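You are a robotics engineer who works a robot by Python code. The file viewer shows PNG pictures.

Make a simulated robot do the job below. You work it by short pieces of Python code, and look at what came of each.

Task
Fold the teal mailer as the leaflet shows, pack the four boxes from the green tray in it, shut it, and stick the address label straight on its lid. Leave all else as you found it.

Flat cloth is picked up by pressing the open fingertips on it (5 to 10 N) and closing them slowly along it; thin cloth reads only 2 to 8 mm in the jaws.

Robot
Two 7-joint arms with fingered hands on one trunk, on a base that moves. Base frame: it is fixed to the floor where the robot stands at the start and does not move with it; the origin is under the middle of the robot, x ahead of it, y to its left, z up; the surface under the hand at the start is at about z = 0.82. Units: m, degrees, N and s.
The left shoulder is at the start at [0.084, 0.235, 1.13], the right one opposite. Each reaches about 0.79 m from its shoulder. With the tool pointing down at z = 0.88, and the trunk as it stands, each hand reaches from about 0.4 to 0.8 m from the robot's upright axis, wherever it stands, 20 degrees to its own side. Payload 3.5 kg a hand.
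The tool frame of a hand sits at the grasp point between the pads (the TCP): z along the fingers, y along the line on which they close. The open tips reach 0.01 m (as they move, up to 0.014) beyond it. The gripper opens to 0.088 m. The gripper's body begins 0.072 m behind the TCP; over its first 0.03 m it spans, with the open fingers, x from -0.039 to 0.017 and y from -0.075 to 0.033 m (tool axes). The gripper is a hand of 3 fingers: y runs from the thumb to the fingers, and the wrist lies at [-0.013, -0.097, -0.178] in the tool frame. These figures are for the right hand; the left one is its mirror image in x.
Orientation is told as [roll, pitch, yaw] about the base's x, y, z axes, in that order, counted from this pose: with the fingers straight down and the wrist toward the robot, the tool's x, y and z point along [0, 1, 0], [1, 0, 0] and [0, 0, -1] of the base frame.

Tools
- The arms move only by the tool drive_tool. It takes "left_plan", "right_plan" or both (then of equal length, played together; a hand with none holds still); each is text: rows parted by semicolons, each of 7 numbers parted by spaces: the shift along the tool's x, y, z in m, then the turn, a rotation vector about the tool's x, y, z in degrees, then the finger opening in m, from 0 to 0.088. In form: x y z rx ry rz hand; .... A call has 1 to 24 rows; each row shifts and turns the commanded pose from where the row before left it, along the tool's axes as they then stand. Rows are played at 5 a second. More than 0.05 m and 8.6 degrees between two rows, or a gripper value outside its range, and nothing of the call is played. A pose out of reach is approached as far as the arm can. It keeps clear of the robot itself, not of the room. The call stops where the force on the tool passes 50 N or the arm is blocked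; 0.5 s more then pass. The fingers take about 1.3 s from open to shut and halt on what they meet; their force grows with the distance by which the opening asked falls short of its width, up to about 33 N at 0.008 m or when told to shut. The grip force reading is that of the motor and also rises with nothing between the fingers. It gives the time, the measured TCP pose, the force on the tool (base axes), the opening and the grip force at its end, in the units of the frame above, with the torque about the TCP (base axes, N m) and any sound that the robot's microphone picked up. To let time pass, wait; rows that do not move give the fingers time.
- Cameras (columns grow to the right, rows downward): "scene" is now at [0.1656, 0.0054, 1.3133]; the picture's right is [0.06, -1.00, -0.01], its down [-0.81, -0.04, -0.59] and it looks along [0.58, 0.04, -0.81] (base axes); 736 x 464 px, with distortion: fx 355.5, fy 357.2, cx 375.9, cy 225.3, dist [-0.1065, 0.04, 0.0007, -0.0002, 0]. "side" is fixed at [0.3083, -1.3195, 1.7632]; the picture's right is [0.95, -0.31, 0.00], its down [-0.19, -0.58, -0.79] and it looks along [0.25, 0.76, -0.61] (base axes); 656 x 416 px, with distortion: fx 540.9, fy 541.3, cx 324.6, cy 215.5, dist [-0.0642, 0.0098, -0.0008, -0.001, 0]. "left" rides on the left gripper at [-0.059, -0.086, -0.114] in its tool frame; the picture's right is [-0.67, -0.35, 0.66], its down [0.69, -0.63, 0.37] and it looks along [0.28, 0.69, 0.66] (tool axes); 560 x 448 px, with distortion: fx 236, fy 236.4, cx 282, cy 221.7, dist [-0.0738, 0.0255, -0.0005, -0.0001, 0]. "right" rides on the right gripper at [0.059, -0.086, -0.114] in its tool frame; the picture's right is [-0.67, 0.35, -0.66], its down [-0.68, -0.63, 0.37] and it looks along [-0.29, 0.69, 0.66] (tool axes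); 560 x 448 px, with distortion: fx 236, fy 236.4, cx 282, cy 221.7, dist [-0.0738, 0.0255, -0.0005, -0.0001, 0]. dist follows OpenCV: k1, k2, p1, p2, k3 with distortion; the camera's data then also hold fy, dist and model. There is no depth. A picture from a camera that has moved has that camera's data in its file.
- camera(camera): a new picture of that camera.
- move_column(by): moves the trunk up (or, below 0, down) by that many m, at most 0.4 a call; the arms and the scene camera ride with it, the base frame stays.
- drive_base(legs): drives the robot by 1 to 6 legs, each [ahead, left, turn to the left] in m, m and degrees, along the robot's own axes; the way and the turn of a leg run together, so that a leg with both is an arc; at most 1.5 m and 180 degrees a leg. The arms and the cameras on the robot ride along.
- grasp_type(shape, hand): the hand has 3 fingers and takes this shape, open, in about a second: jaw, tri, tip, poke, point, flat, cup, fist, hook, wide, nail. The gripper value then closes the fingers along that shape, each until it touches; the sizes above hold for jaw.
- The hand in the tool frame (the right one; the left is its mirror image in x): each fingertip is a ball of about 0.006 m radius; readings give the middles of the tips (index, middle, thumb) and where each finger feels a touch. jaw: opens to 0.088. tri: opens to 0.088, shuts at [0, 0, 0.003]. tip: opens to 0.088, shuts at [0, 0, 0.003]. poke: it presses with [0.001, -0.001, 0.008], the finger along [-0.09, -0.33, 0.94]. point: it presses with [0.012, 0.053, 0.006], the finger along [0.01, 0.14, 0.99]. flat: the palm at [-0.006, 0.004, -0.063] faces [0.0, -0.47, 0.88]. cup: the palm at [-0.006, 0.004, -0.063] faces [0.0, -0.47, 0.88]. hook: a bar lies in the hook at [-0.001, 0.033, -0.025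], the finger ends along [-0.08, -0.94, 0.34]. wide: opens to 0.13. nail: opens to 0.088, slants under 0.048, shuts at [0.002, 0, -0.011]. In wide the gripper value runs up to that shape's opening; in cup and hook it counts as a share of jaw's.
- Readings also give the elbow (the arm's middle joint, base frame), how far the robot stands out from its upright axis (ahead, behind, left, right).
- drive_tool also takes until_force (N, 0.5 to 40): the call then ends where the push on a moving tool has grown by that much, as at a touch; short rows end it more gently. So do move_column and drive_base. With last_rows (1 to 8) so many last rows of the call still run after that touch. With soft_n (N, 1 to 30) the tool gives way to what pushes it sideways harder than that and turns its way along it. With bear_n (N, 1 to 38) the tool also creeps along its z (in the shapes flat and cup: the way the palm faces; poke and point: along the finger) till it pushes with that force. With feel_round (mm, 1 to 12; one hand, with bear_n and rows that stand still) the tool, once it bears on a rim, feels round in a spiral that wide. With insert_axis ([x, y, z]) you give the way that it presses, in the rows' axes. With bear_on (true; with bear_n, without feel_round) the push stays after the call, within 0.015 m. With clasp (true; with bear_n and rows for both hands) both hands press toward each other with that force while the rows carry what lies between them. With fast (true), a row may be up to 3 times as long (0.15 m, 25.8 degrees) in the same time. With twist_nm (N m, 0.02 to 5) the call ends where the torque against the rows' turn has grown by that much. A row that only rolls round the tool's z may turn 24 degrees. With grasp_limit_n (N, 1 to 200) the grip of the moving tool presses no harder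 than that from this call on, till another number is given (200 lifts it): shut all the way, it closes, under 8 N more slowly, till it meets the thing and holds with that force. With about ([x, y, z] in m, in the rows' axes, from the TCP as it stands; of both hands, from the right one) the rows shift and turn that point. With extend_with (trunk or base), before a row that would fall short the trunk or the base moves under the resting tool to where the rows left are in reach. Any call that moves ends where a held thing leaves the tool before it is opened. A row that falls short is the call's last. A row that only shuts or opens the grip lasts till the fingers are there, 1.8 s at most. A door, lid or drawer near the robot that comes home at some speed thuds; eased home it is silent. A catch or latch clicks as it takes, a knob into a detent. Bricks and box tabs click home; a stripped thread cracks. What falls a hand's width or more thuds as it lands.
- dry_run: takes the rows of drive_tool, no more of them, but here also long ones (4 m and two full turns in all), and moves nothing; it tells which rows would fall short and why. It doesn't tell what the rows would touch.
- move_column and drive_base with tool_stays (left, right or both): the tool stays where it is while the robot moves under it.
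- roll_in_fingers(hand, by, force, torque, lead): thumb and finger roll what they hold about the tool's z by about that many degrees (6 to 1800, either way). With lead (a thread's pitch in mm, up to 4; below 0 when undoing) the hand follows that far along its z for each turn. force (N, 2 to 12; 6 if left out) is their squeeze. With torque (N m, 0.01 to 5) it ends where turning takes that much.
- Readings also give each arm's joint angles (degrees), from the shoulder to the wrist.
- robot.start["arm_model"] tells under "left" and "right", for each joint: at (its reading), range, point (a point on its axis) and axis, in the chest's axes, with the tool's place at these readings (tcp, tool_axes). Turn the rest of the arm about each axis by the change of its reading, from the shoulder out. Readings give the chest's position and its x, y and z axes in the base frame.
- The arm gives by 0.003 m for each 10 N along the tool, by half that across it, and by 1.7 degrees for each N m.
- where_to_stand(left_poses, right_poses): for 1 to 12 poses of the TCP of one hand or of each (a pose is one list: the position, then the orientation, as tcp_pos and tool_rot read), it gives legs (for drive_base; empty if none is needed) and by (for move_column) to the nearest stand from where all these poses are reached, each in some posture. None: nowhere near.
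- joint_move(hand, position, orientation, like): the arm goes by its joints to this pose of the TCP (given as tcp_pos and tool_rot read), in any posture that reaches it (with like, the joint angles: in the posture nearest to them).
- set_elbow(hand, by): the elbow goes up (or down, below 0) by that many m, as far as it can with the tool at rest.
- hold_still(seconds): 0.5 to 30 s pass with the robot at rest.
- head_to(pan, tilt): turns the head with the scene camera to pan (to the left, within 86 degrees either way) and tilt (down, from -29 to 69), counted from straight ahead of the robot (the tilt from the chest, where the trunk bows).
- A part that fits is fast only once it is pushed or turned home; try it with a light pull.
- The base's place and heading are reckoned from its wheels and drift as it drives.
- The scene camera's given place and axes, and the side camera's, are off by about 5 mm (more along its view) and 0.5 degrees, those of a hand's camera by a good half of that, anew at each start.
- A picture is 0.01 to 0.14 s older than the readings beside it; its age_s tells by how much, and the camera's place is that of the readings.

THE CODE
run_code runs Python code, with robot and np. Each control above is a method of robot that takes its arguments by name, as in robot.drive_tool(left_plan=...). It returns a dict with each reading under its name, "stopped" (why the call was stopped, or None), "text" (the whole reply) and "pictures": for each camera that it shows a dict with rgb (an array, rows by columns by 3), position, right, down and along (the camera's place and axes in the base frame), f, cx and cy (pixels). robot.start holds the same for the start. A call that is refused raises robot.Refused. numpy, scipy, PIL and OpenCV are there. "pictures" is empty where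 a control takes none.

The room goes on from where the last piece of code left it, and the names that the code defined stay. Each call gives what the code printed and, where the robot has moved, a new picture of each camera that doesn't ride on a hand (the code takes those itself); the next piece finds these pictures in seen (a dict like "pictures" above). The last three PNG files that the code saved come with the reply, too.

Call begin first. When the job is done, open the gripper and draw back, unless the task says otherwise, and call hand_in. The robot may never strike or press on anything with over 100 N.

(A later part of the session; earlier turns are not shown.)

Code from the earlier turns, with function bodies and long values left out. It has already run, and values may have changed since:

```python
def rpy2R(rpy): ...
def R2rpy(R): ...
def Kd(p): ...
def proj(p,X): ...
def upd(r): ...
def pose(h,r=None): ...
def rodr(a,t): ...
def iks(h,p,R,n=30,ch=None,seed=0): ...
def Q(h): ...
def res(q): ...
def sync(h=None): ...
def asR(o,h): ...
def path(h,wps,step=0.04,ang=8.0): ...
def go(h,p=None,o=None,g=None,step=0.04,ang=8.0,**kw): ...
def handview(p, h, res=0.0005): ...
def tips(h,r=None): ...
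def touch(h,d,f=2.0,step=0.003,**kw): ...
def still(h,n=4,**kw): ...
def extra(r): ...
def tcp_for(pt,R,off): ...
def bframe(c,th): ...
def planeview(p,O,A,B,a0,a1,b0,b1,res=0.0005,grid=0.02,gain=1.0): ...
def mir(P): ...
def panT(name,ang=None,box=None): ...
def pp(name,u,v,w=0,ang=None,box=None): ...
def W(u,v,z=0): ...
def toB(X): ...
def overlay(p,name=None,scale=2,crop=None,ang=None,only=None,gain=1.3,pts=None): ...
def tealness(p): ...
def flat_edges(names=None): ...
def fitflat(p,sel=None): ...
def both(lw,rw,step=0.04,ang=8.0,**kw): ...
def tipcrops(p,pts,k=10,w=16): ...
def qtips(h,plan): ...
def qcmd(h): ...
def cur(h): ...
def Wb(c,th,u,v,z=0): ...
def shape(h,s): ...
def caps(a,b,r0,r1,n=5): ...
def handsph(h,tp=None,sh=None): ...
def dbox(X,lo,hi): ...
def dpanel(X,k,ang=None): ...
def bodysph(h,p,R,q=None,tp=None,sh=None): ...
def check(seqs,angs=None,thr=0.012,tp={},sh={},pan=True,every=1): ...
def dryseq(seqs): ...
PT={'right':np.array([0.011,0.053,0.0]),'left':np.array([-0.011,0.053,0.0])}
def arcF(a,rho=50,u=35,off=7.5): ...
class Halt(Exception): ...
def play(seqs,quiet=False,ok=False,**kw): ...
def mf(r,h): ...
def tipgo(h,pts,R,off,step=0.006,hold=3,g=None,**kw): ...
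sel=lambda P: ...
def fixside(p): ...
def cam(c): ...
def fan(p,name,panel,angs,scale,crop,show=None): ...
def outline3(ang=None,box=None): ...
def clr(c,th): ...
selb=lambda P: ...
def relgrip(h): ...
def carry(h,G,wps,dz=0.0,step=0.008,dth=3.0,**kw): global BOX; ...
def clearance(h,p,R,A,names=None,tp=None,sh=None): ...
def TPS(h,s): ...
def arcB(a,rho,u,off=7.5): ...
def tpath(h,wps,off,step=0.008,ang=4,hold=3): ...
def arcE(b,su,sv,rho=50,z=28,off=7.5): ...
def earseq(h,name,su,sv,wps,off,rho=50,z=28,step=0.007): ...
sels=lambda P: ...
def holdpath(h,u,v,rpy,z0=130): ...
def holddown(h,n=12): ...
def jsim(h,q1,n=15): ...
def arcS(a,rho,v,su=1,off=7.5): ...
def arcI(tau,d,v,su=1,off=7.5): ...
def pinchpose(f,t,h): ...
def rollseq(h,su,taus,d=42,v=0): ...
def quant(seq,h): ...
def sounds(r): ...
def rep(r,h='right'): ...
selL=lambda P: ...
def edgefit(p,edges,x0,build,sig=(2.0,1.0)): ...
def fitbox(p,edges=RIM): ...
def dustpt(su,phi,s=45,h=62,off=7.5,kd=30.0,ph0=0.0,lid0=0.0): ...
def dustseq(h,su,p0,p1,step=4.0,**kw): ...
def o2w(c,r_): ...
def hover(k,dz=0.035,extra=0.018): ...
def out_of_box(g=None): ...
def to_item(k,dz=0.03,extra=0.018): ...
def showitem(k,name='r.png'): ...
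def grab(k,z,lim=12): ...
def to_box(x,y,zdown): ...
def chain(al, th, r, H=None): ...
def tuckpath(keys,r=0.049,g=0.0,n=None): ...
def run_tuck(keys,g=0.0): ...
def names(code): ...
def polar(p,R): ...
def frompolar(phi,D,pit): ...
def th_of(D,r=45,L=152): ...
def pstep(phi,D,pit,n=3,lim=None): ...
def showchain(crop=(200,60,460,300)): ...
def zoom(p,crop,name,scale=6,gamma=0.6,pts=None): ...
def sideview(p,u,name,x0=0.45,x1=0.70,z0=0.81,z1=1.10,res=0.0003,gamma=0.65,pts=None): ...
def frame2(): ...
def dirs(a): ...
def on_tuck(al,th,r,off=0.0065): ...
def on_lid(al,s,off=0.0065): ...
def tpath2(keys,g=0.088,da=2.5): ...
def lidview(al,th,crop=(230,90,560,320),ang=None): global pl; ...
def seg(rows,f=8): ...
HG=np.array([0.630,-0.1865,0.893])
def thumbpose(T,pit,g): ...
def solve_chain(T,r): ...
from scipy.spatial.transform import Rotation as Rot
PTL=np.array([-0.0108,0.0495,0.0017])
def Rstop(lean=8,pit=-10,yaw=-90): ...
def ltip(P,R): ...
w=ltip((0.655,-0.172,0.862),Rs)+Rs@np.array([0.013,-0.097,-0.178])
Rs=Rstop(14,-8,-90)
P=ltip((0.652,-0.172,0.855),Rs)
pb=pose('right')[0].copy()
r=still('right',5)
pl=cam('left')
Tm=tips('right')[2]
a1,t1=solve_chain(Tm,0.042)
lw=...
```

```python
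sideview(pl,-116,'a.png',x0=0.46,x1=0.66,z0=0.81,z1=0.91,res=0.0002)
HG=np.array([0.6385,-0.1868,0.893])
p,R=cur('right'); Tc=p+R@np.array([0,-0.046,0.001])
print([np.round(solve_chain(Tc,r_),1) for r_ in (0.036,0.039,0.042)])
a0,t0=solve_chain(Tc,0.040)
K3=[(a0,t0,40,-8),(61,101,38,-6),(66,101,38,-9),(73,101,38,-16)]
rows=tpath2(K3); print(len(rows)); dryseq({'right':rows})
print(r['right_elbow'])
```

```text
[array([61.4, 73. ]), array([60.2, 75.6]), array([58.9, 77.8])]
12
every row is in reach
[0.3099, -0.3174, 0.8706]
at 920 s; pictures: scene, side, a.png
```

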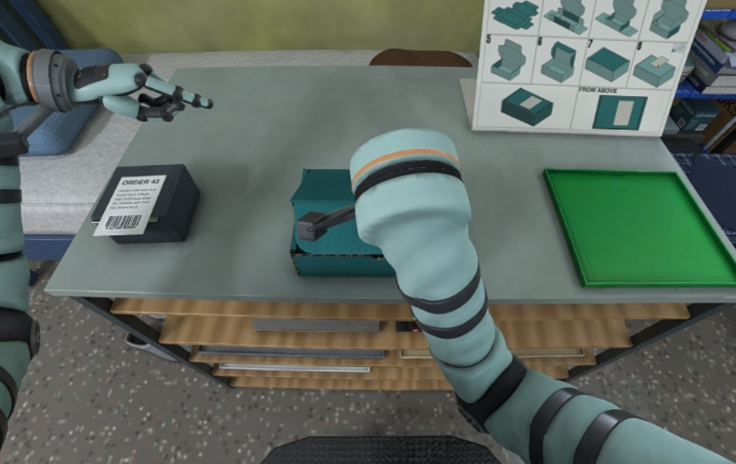

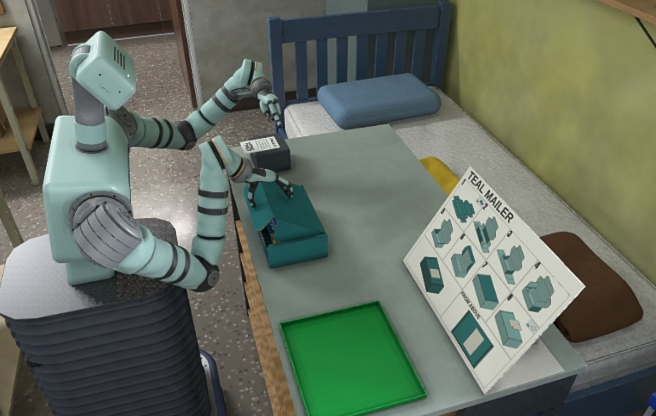

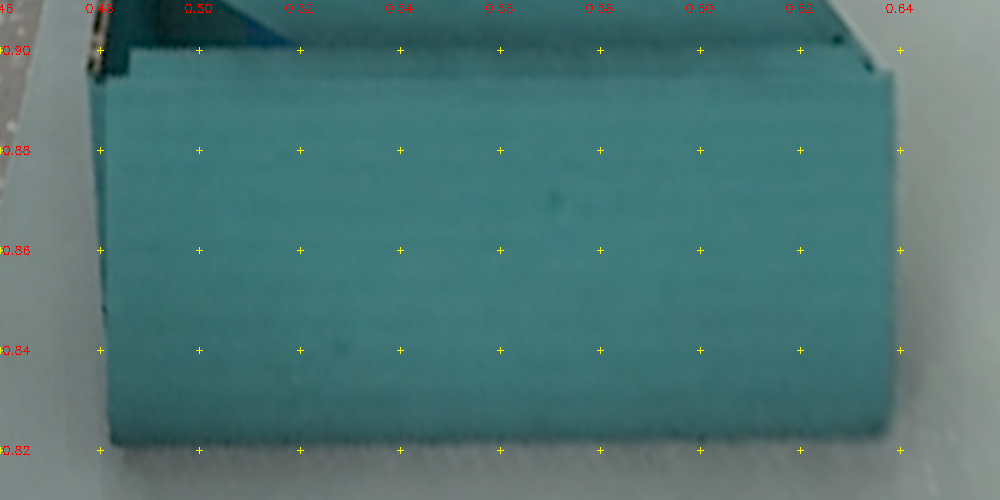

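```python
lw=path('left',[(ltip((0.657,-0.06,0.97),Rs),Rs,0.088),(ltip((0.660,-0.176,0.95),Rs),Rs,0.088)],step=0.025,ang=6)
r=play({'left':lw},quiet=True)
r=touch('left',ltip((0.657,-0.176,0.855),Rs)-cur('left')[0],f=2.5,step=0.008)
print(tips('left'))
pl=cam('left'); zoom(pl,(0,0,560,448),'l.png',2,gamma=0.7)
sd=cam('side'); zoom(sd,(220,150,380,290),'s.png',6,gamma=0.7)
```

```text
t=929.8 stopped=None
 L p=[0.6676, -0.1273, 0.8469] rot=[-14.2, -7.7, -88.2] F=[-0.1, -0.4, -0.3] T=[0.0, 0.03, 0.03] gap=0.0000 gf=0.0
  >> right_touch: [-, -, [0.0009, -0.0429, 0.006]]
  >> left joints allow a turn about the tool's z of: [10.0, -170.0]
[[ 0.6581 -0.1765  0.8535]
 [ 0.6871 -0.1148  0.8901]
 [ 0.6606 -0.1499  0.8751]]
at 932 s; pictures: scene, side, l.png, s.png
```

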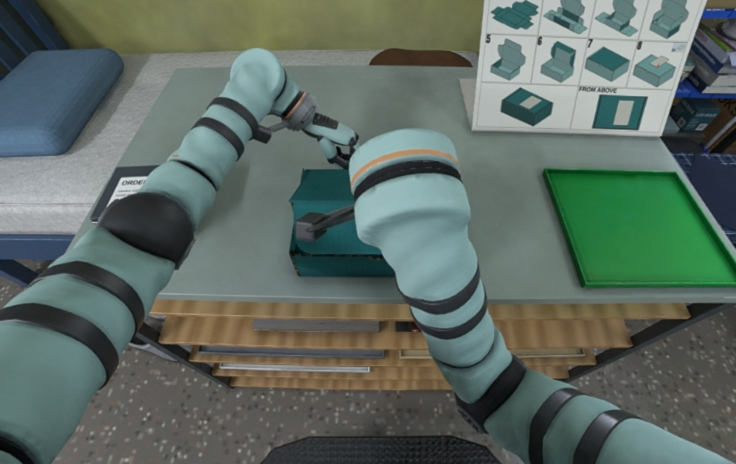

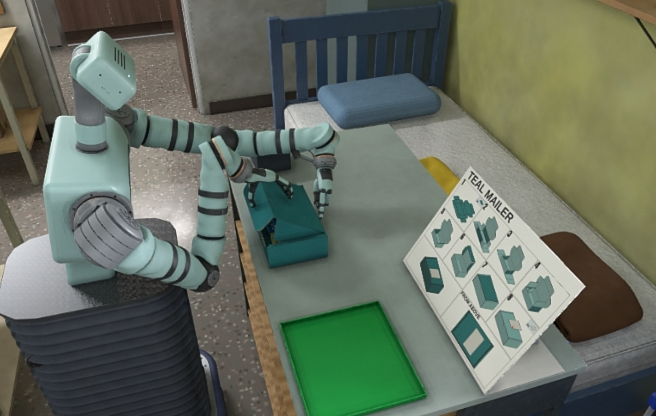

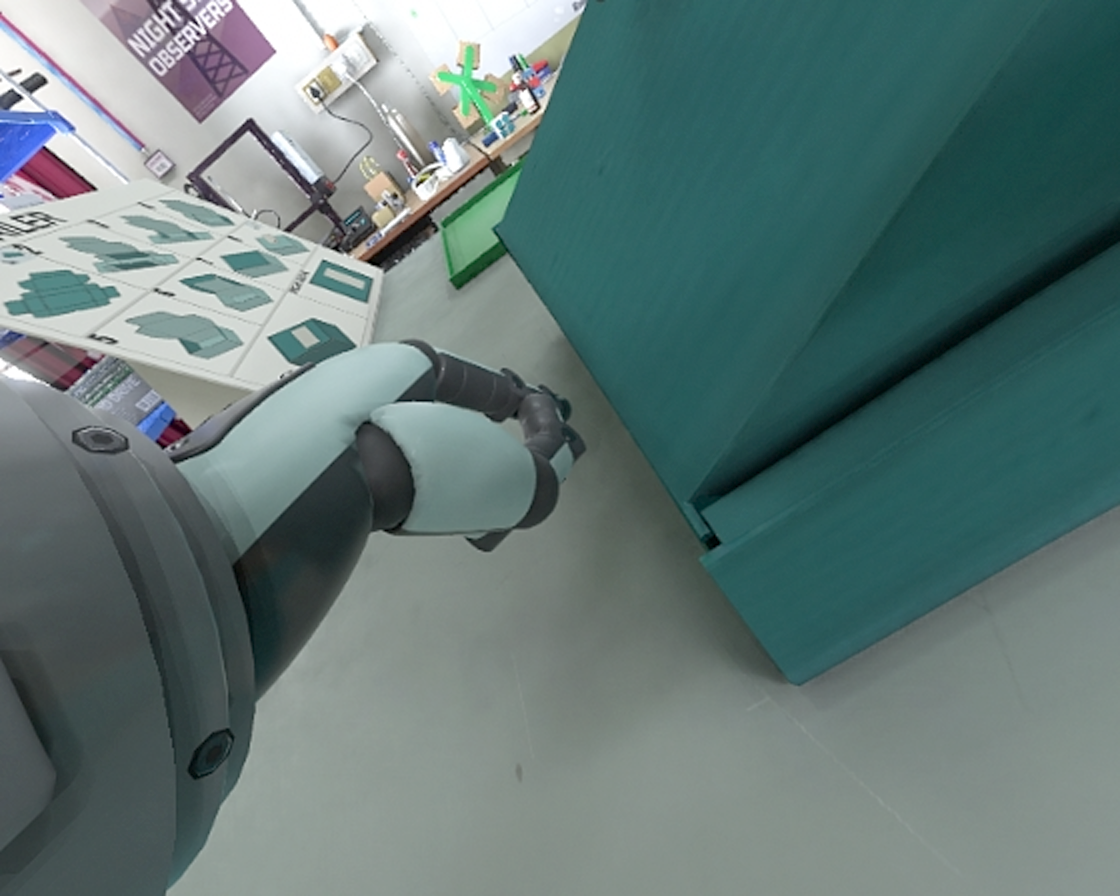

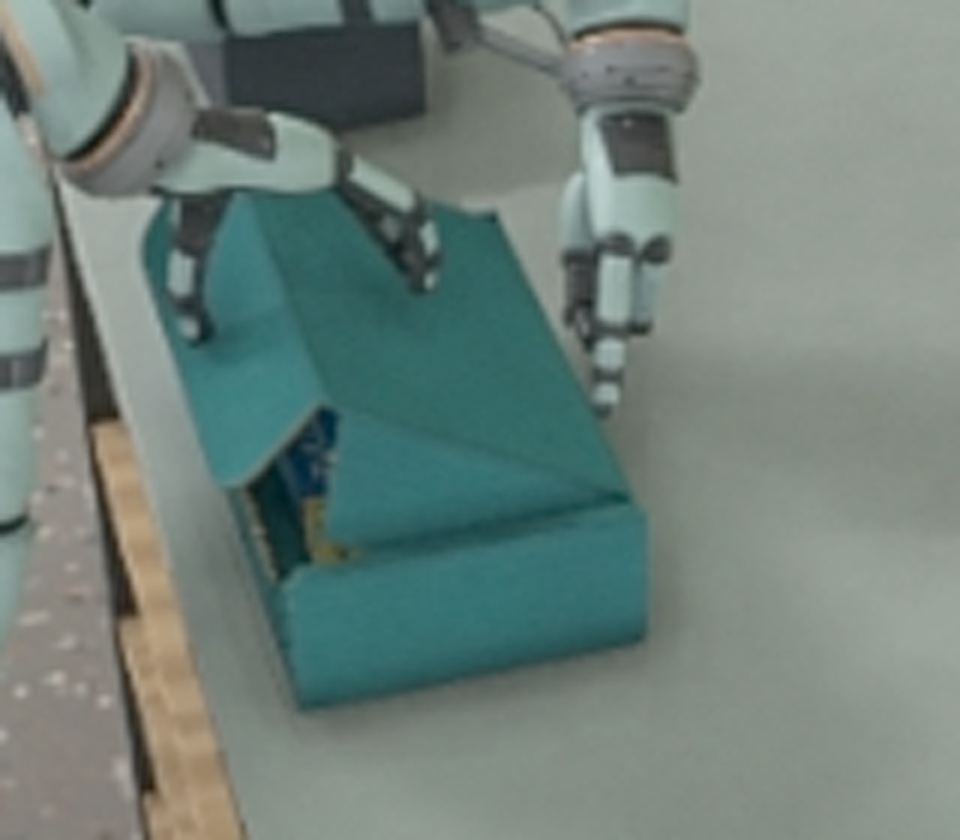

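```python
print(r['left_elbow'])
r=touch('left',[-0.018,0,0],f=1.5,step=0.0015)
print(tips('left'), r.get('left_touch'))
r=still('left',5); print(mf(r,'left'), mf(r,'right'), r.get('left_touch'))
pl=cam('left'); zoom(pl,(200,80,560,380),'l.png',3,gamma=0.7)
```

```text
[0.437, 0.0636, 1.0009]
t=936.4 stopped=stopped in row 10 (left hand): the force on the tool changed by as much as was asked; the commanded pose now lies on the row's line, as far along as the tool got
 L p=[0.6537, -0.1268, 0.8464] rot=[-14.4, -7.7, -88.2] F=[0.9, 0.0, 0.0] T=[0.01, 0.02, 0.02] gap=0.0805 gf=0.1
  >> left_touch: [[-0.0156, 0.0516, 0.0022], -, [-0.022, 0.0073, -0.021]]
  >> right_touch: [-, -, [0.0004, -0.0431, 0.005]]
  >> left joints allow a turn about the tool's z of: [10.0, -180.0]
  >> stopped in row 10 (left hand): the force on the tool changed by as much as was asked; the commanded pose now lies on the row's line, as far along as the tool got
[[ 0.6441 -0.177   0.8569]
 [ 0.6734 -0.1143  0.8895]
 [ 0.6458 -0.15    0.8748]] [[-0.0156, 0.0516, 0.0022], None, [-0.022, 0.0073, -0.021]]
[1.44 0.09 0.59] [-1.07  0.    0.9 ] [[-0.0157, 0.0539, 0.0024], None, [-0.0202, 0.0067, -0.0208]]
at 940 s; pictures: scene, side, l.png
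```

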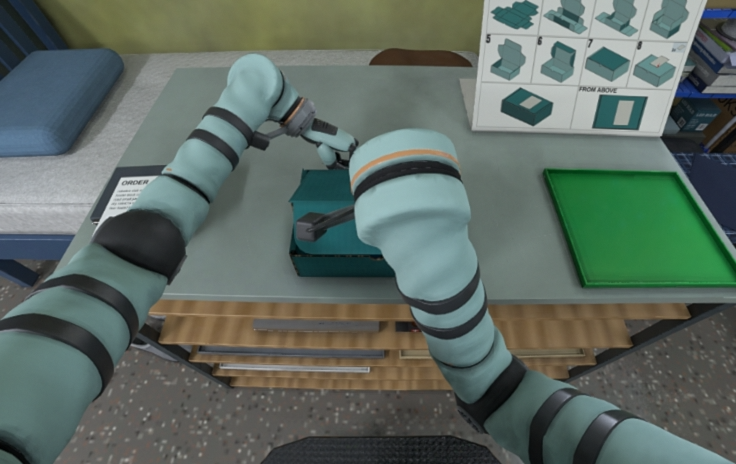

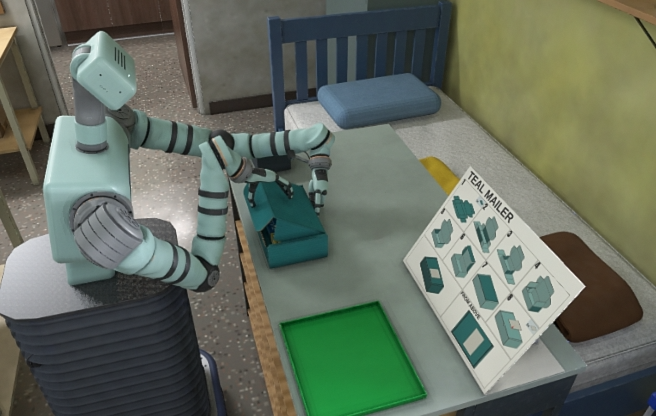

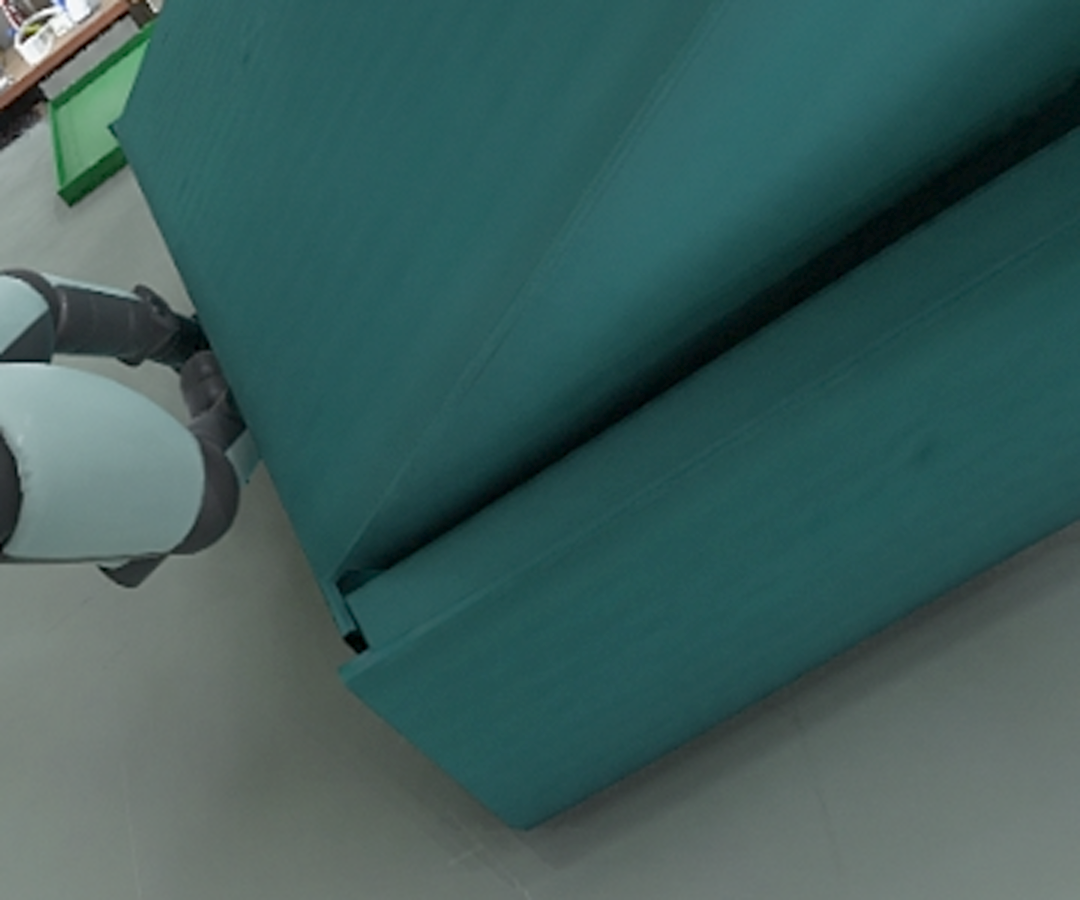

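```python
Rs2=Rstop(23,-4,-92)
p,R=cur('left'); t0_=p+R@PTL; print(t0_)
lw=path('left',[(ltip(t0_+[0.004,0,0],R),R,0.088),(ltip(t0_+[0.004,0,-0.005],Rs2),Rs2,0.088),(ltip((t0_[0]+0.003,-0.180,0.838),Rs2),Rs2,0.088)],step=0.006,ang=3)
print(len(lw)); dryseq({'left':lw})
```

```text
[ 0.6441 -0.176   0.855 ]
8
every row is in reach
at 942 s; pictures: scene, side
```

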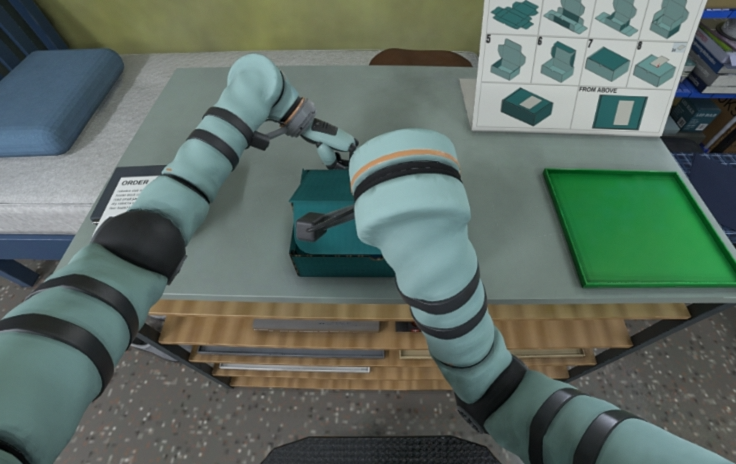

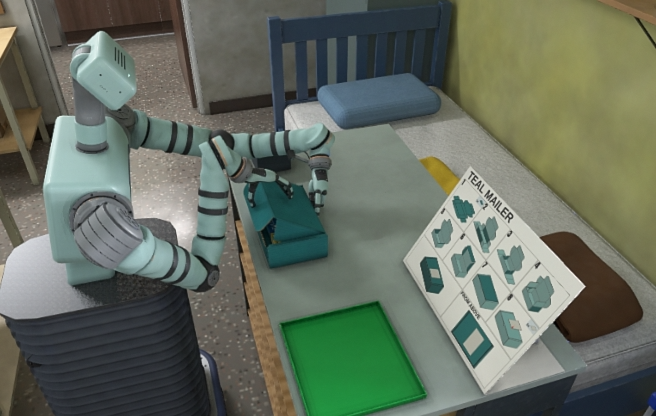

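```python
r=play({'left':lw},quiet=True,until_force=4)
r=touch('left',[-0.005,0,0],f=1.2,step=0.001)
r=still('left',4); print(mf(r,'left'), r.get('left_touch'), tips('left')[0])
p,R=cur('right'); Tc=p+R@np.array([0,-0.046,0.001]); a0,t0=solve_chain(Tc,0.041); print(a0,t0)
r=seg(tpath2([(a0,t0,41,-8),(60,85,40,-7),(61,94,39,-6)],da=1),f=7)
print(mf(r,'left'),r.get('left_touch'),r['right_fingertips'],tips('right'))
pr=cam('right'); zoom(pr,(0,80,440,448),'r.png',3,gamma=0.7)
sd=cam('side'); zoom(sd,(230,170,350,280),'s.png',8,gamma=0.7)
pl=cam('left'); zoom(pl,(200,80,560,380),'l.png',2,gamma=0.7)
```

```text
t=948.3 stopped=stopped in row 5 (left hand): the force on the tool changed by as much as was asked; the commanded pose now lies on the row's line, as far along as the tool got
 L p=[0.6534, -0.131, 0.8324] rot=[-21.8, -4.8, -89.5] F=[0.4, 0.0, 0.3] T=[-0.01, 0.0, 0.0] gap=0.0805 gf=0.1
  >> left_touch: [[-0.0151, 0.0563, 0.0029], -, -]
  >> right_touch: [-, -, [0.0016, -0.043, 0.0038]]
  >> left joints allow a turn about the tool's z of: [0.0, -160.0]
  >> stopped in row 5 (left hand): the force on the tool changed by as much as was asked; the commanded pose now lies on the row's line, as far along as the tool got
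[ 1.82  0.08 -0.03] [[-0.0159, 0.0561, 0.0049], None, None] [ 0.6424 -0.1838  0.8404]
59.34881949046963 77.12799407752833
t=953.5 stopped=None
 R p=[0.5298, -0.1883, 0.9403] rot=[-0.1, -5.5, 0.6] F=[-3.7, 0.2, 0.9] T=[0.03, 0.08, 0.03] gap=0.0774 gf=0.1
  >> left_mean force: [1.87, 0.32, 0.5]
  >> left_touch: [[-0.0165, 0.0562, 0.0037], -, -]
  >> right_mean force: [-2.61, 0.32, 1.44]
  >> right_touch: [-, -, [0.001, -0.0437, 0.0032]]
  >> right joints allow a turn about the tool's z of: [0.0, -170.0]
meanF [-2.61  0.32  1.44]
[1.87 0.32 0.5 ] [[-0.0165, 0.0562, 0.0037], None, None] [[0.0052, 0.0493, 0.0017], [-0.0092, 0.0501, 0.0023], [0.0005, -0.0481, 0.0]] [[ 0.579  -0.1826  0.9433]
 [ 0.58   -0.197   0.9428]
 [ 0.4819 -0.1883  0.9357]]
at 957 s; pictures: scene, side, r.png, s.png, l.png
```

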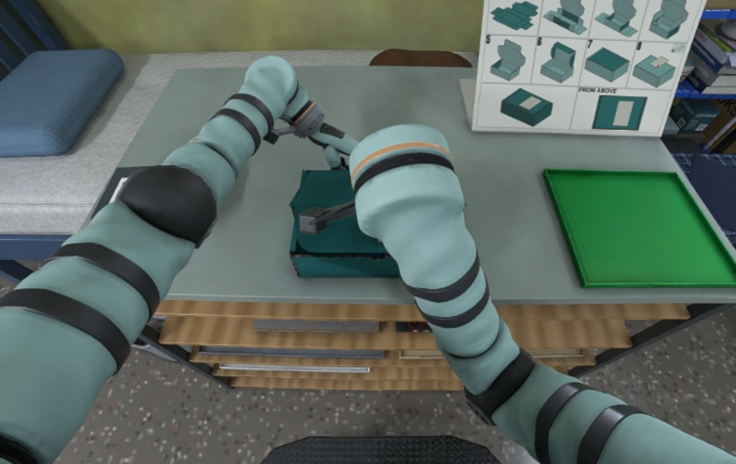

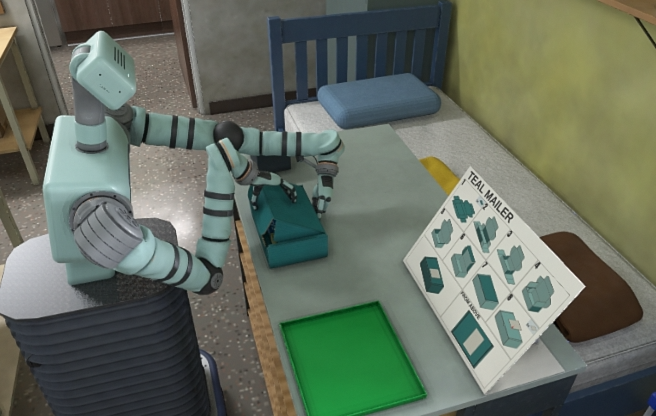

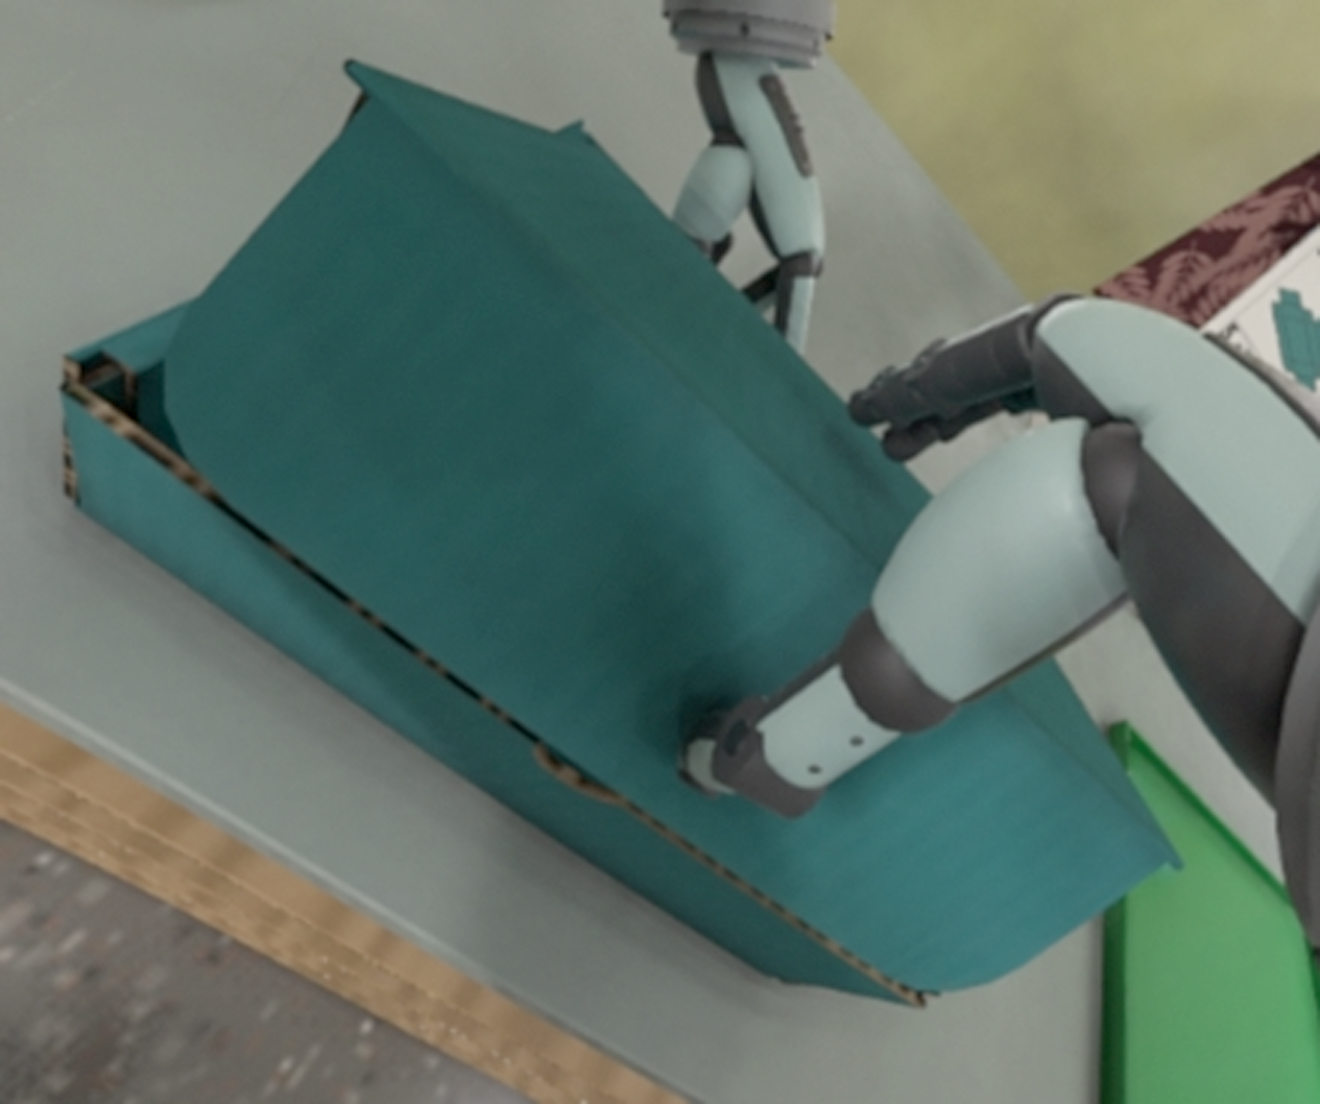

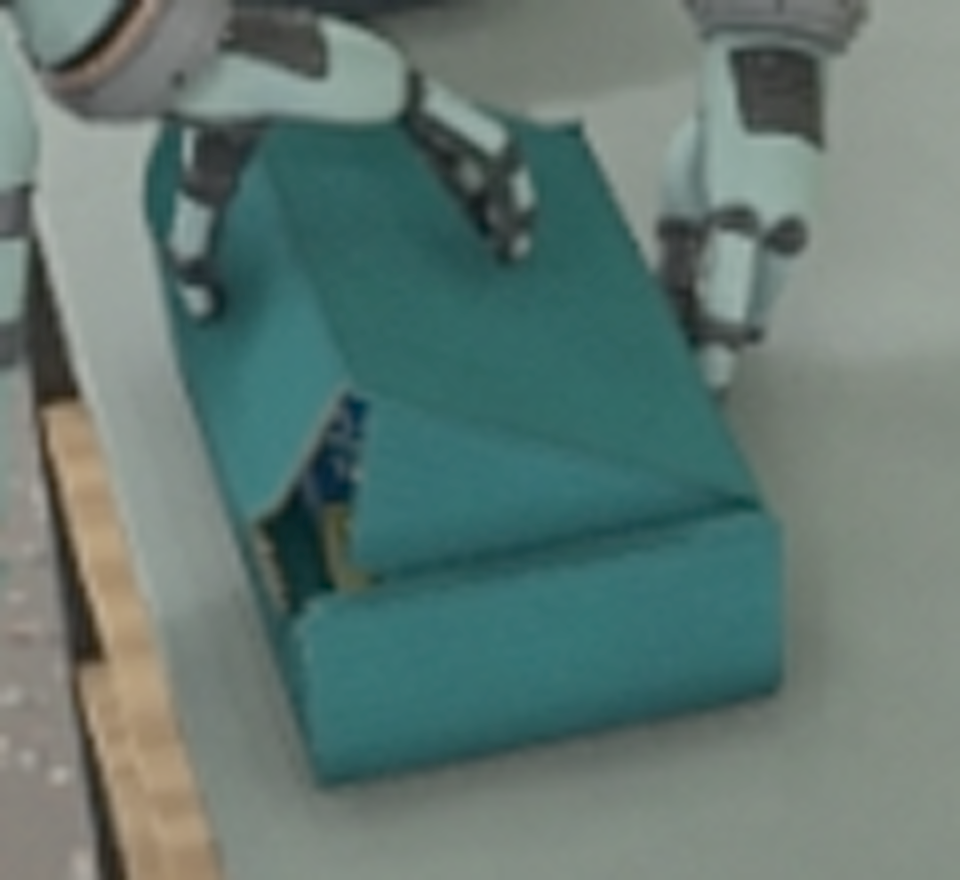

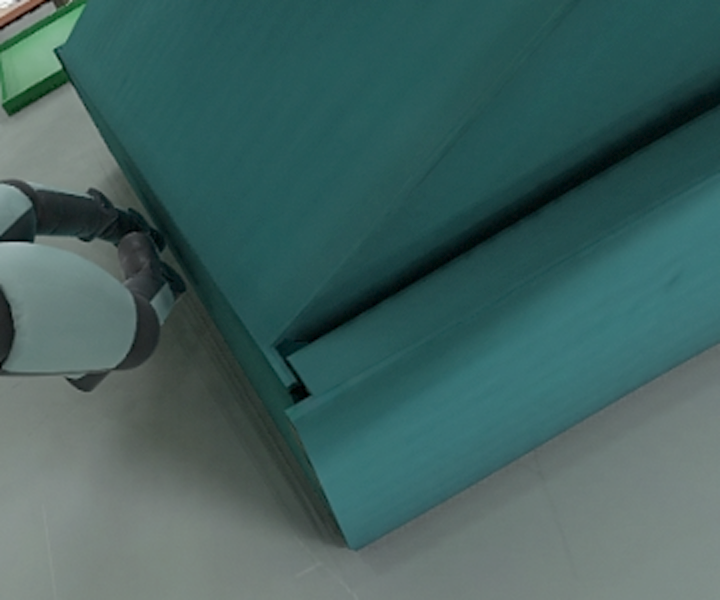

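```python
from scipy.optimize import least_squares
def px(x,y,o=(0,80),s=3): return np.array([o[0]+(x+.5)/s-.5,o[1]+(y+.5)/s-.5])
def bar(p,qL,qR,half,x0):
    def f(x):
        t=x[3]; e=np.array([-np.sin(t),np.cos(t),0]); c=np.array(x[:3])
        return np.r_[np.ravel(proj(p,c+half*e))-qL,np.ravel(proj(p,c-half*e))-qR]
    s=least_squares(f,list(x0)+[0.0],x_scale=[.01,.01,.01,.1]); return s.x[:3],np.degrees(s.x[3])
def edge_from(p,q,C,length,yaw=0.5):
    # abs angle of a flap of given length from C whose edge line passes through pixel q
    def f(x):
        d,n=dirs(x[0]); ex,ey,ez=frame2()
        return np.ravel(proj(p,C+length*d+x[1]*ey))-q
    s=least_squares(f,[150,0],x_scale=[10,.01]); return s.x[0],C+length*dirs(s.x[0])[0]
C,yw=bar(pr,px(350,65),px(1180,866),0.1065,(0.505,-0.187,0.965)); print('crease',C,yw)
Fw,yw2=bar(pr,px(65,388),px(922,1003),0.116,(0.478,-0.187,0.893)); print('front top',Fw,yw2)
for q in [(215,497),(530,735),(900,985)]: print(edge_from(pr,px(*q),C,0.064))
print(pr['position'],tips('right')[2])
```

```text
crease [ 0.5105 -0.1822  0.9653] 0.2062337746811996
front top [ 0.4841 -0.1829  0.8874] 0.3311749665994009
(np.float64(148.02885545010912), array([ 0.4766, -0.1825,  0.911 ]))
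(np.float64(147.1366625404522), array([ 0.4758, -0.1825,  0.9116]))
(np.float64(147.86532805525866), array([ 0.4765, -0.1825,  0.9111]))
[ 0.4311 -0.1293  1.0455] [ 0.4819 -0.1883  0.9357]
at 957 s; pictures: none, as the robot has not moved
```

```python
r=seg(tpath2([(61,94,39,-6),(61.5,100,38.5,-6),(62.5,106,38,-6)],da=0.5),f=7)
print(mf(r,'left'),r.get('left_touch'),tips('right'))
pr=cam('right'); zoom(pr,(0,80,440,448),'r.png',3,gamma=0.7)
sd=cam('side'); zoom(sd,(230,170,350,280),'s.png',8,gamma=0.7)
```

```text
t=960.6 stopped=None
 R p=[0.535, -0.1871, 0.9339] rot=[0.0, -5.9, 0.4] F=[-2.8, 0.2, 2.0] T=[0.0, 0.1, -0.02] gap=0.0774 gf=0.1
  >> left_mean force: [2.39, 0.19, 0.06]
  >> left_touch: [[-0.0157, 0.0567, 0.004], -, -]
  >> right_mean force: [-3.21, 0.83, 1.45]
  >> right_touch: [-, -, [0.001, -0.0435, 0.0018]]
  >> right joints allow a turn about the tool's z of: [10.0, -170.0]
meanF [-3.21  0.83  1.45]
[2.39 0.19 0.06] [[-0.0157, 0.0567, 0.004], None, None] [[ 0.5842 -0.1816  0.9373]
 [ 0.5851 -0.196   0.9368]
 [ 0.4872 -0.1869  0.929 ]]
at 963 s; pictures: scene, side, r.png, s.png
```

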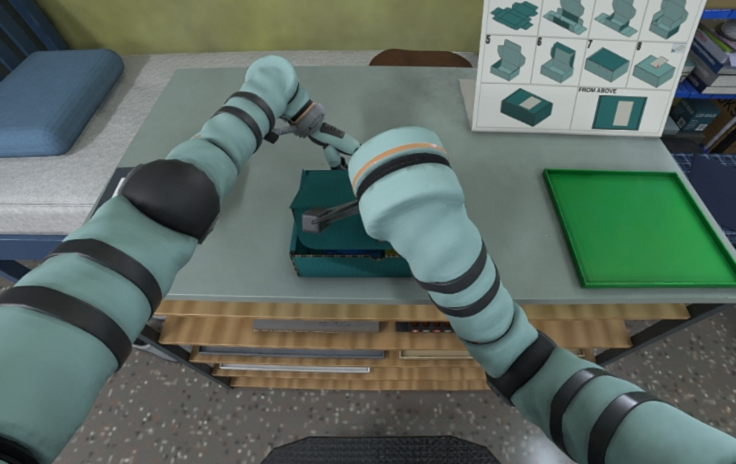

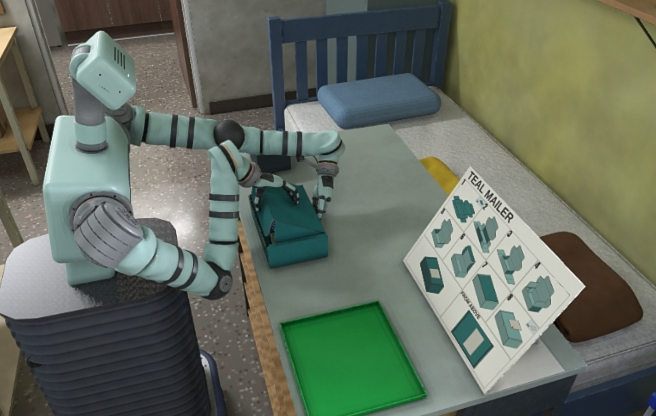

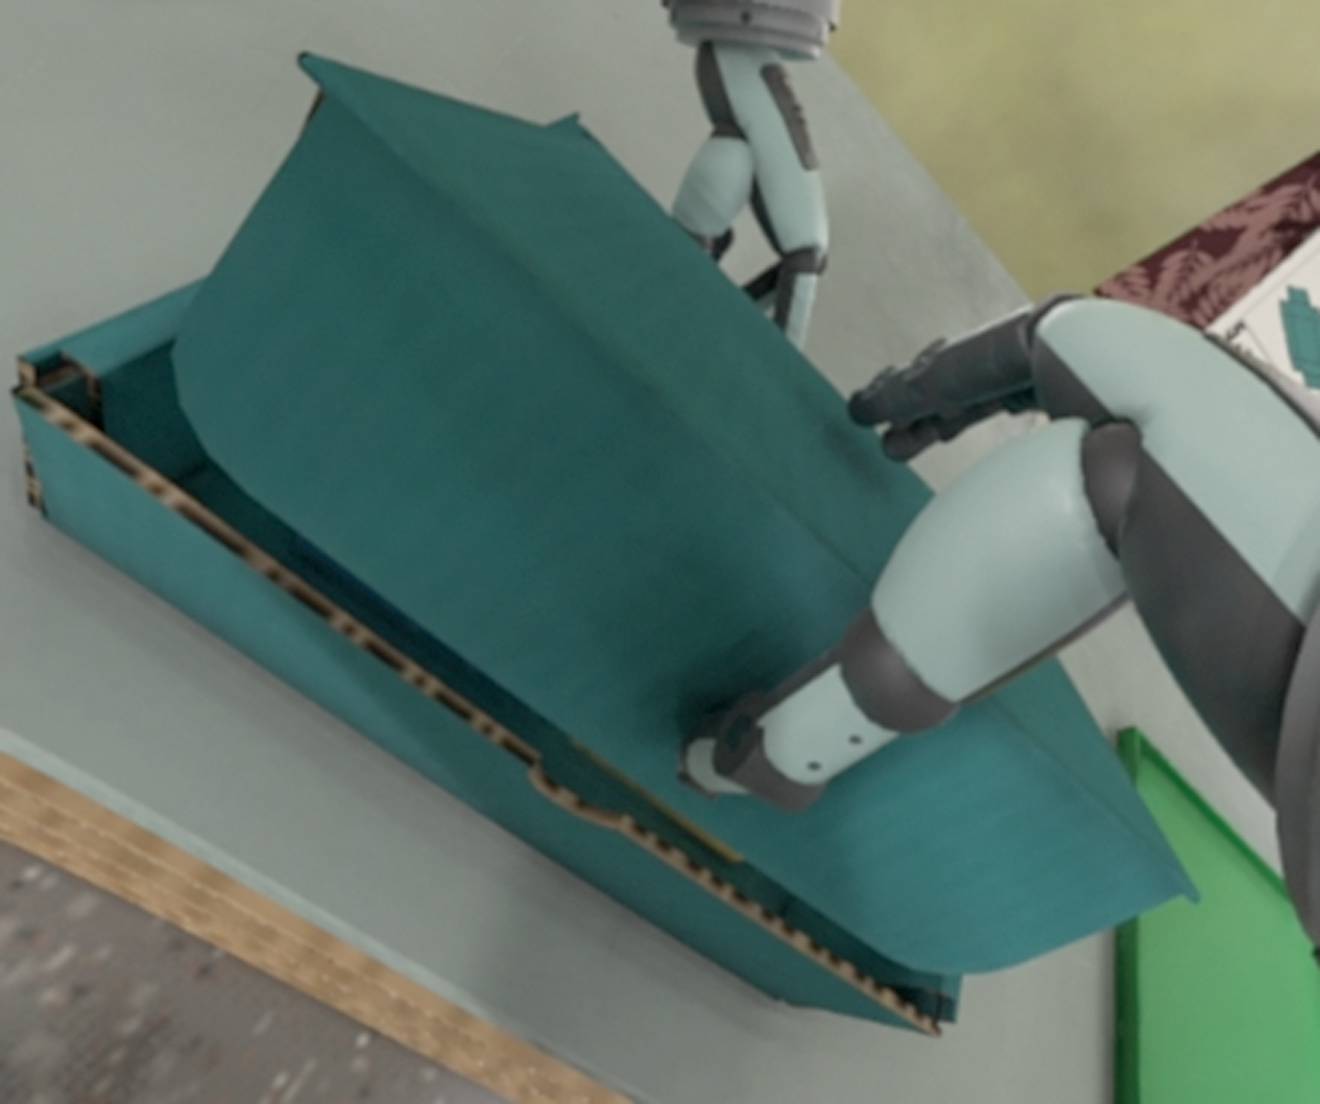

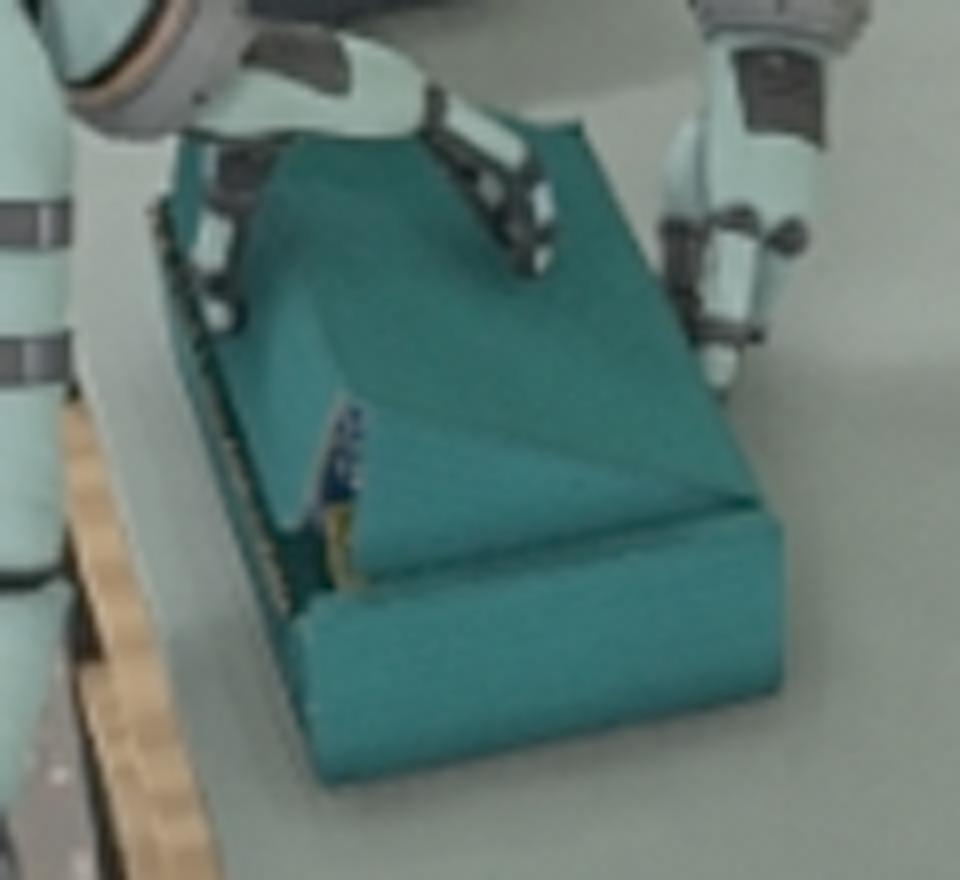

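```python
C,yw=bar(pr,px(303,57),px(1197,899),0.1065,(0.505,-0.187,0.965)); print('crease',C,yw)
Fw,yw2=bar(pr,px(16,395),px(937,1033),0.116,(0.478,-0.187,0.893)); print('front top',Fw,yw2)
for q in [(262,503),(575,738),(905,957)]:
    a,E=edge_from(pr,px(*q),C,0.064); print(a,E, np.hypot(E[0]-0.641,E[2]-0.890))
print(np.degrees(np.arctan2(0.641-C[0],C[2]-0.890)), 0.641-Fw[0]-0.003)
```

```text
crease [ 0.5113 -0.1841  0.9624] 0.21072972354625213
front top [ 0.4863 -0.1853  0.8873] 0.3094642849255689
160.59999257484583 [ 0.49   -0.1843  0.902 ] 0.15146270730215525
160.21299112055894 [ 0.4896 -0.1843  0.9022] 0.15188019806233732
161.94963414797465 [ 0.4914 -0.1843  0.9015] 0.15000160315065614
60.842753018460336 0.15171822623110182
at 963 s; pictures: none, as the robot has not moved
```

```python
def swing(da,dr=0.0,n=None,dp=0.0,start=None):
    p,R=cur('right') if start is None else start[:2]; ex,ey,ez=frame2(); out=[]
    n=n or int(np.ceil(abs(da)/0.8))
    T0=p+R@np.array([0,-0.047,0.001])
    for i in range(1,n+1):
        Q_=Rot.from_rotvec(-ey*np.radians(da*i/n)).as_matrix()
        d=Q_@(T0-HG); dd=d-ey*(d@ey); T=HG+d+dd/np.linalg.norm(dd)*dr*min(1,2.5*i/n)
        Rn=Rot.from_rotvec(ey*np.radians(dp*i/n)).as_matrix()@Q_@R
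        out.append((T-Rn@np.array([0,-0.047,0.001]),Rn,0.088))
    return out
r=seg(swing(8,-0.001,dp=1.5),f=4)
print(mf(r,'left'),r.get('left_touch'),tips('right'))
pr=cam('right'); zoom(pr,(0,80,440,448),'r.png',3,gamma=0.7)
sd=cam('side'); zoom(sd,(230,170,350,280),'s.png',8,gamma=0.7)
```

```text
t=967.9 stopped=None
 R p=[0.531, -0.1895, 0.9173] rot=[-0.1, -12.2, 0.3] F=[-1.1, 0.9, 1.6] T=[0.02, 0.08, -0.06] gap=0.0774 gf=0.0
  >> left_mean force: [2.84, 0.85, 0.23]
  >> left_touch: [[-0.0162, 0.0572, 0.004], -, -]
  >> right_mean force: [-2.52, 0.77, 1.09]
  >> right_touch: [-, -, [-0.0009, -0.0432, 0.0019]]
  >> right joints allow a turn about the tool's z of: [20.0, -340.0]
meanF [-2.52  0.77  1.09]
[2.84 0.85 0.23] [[-0.0162, 0.0572, 0.004], None, None] [[ 0.5795 -0.184   0.926 ]
 [ 0.5805 -0.1984  0.9257]
 [ 0.4837 -0.1892  0.9061]]
at 970 s; pictures: scene, side, r.png, s.png
```

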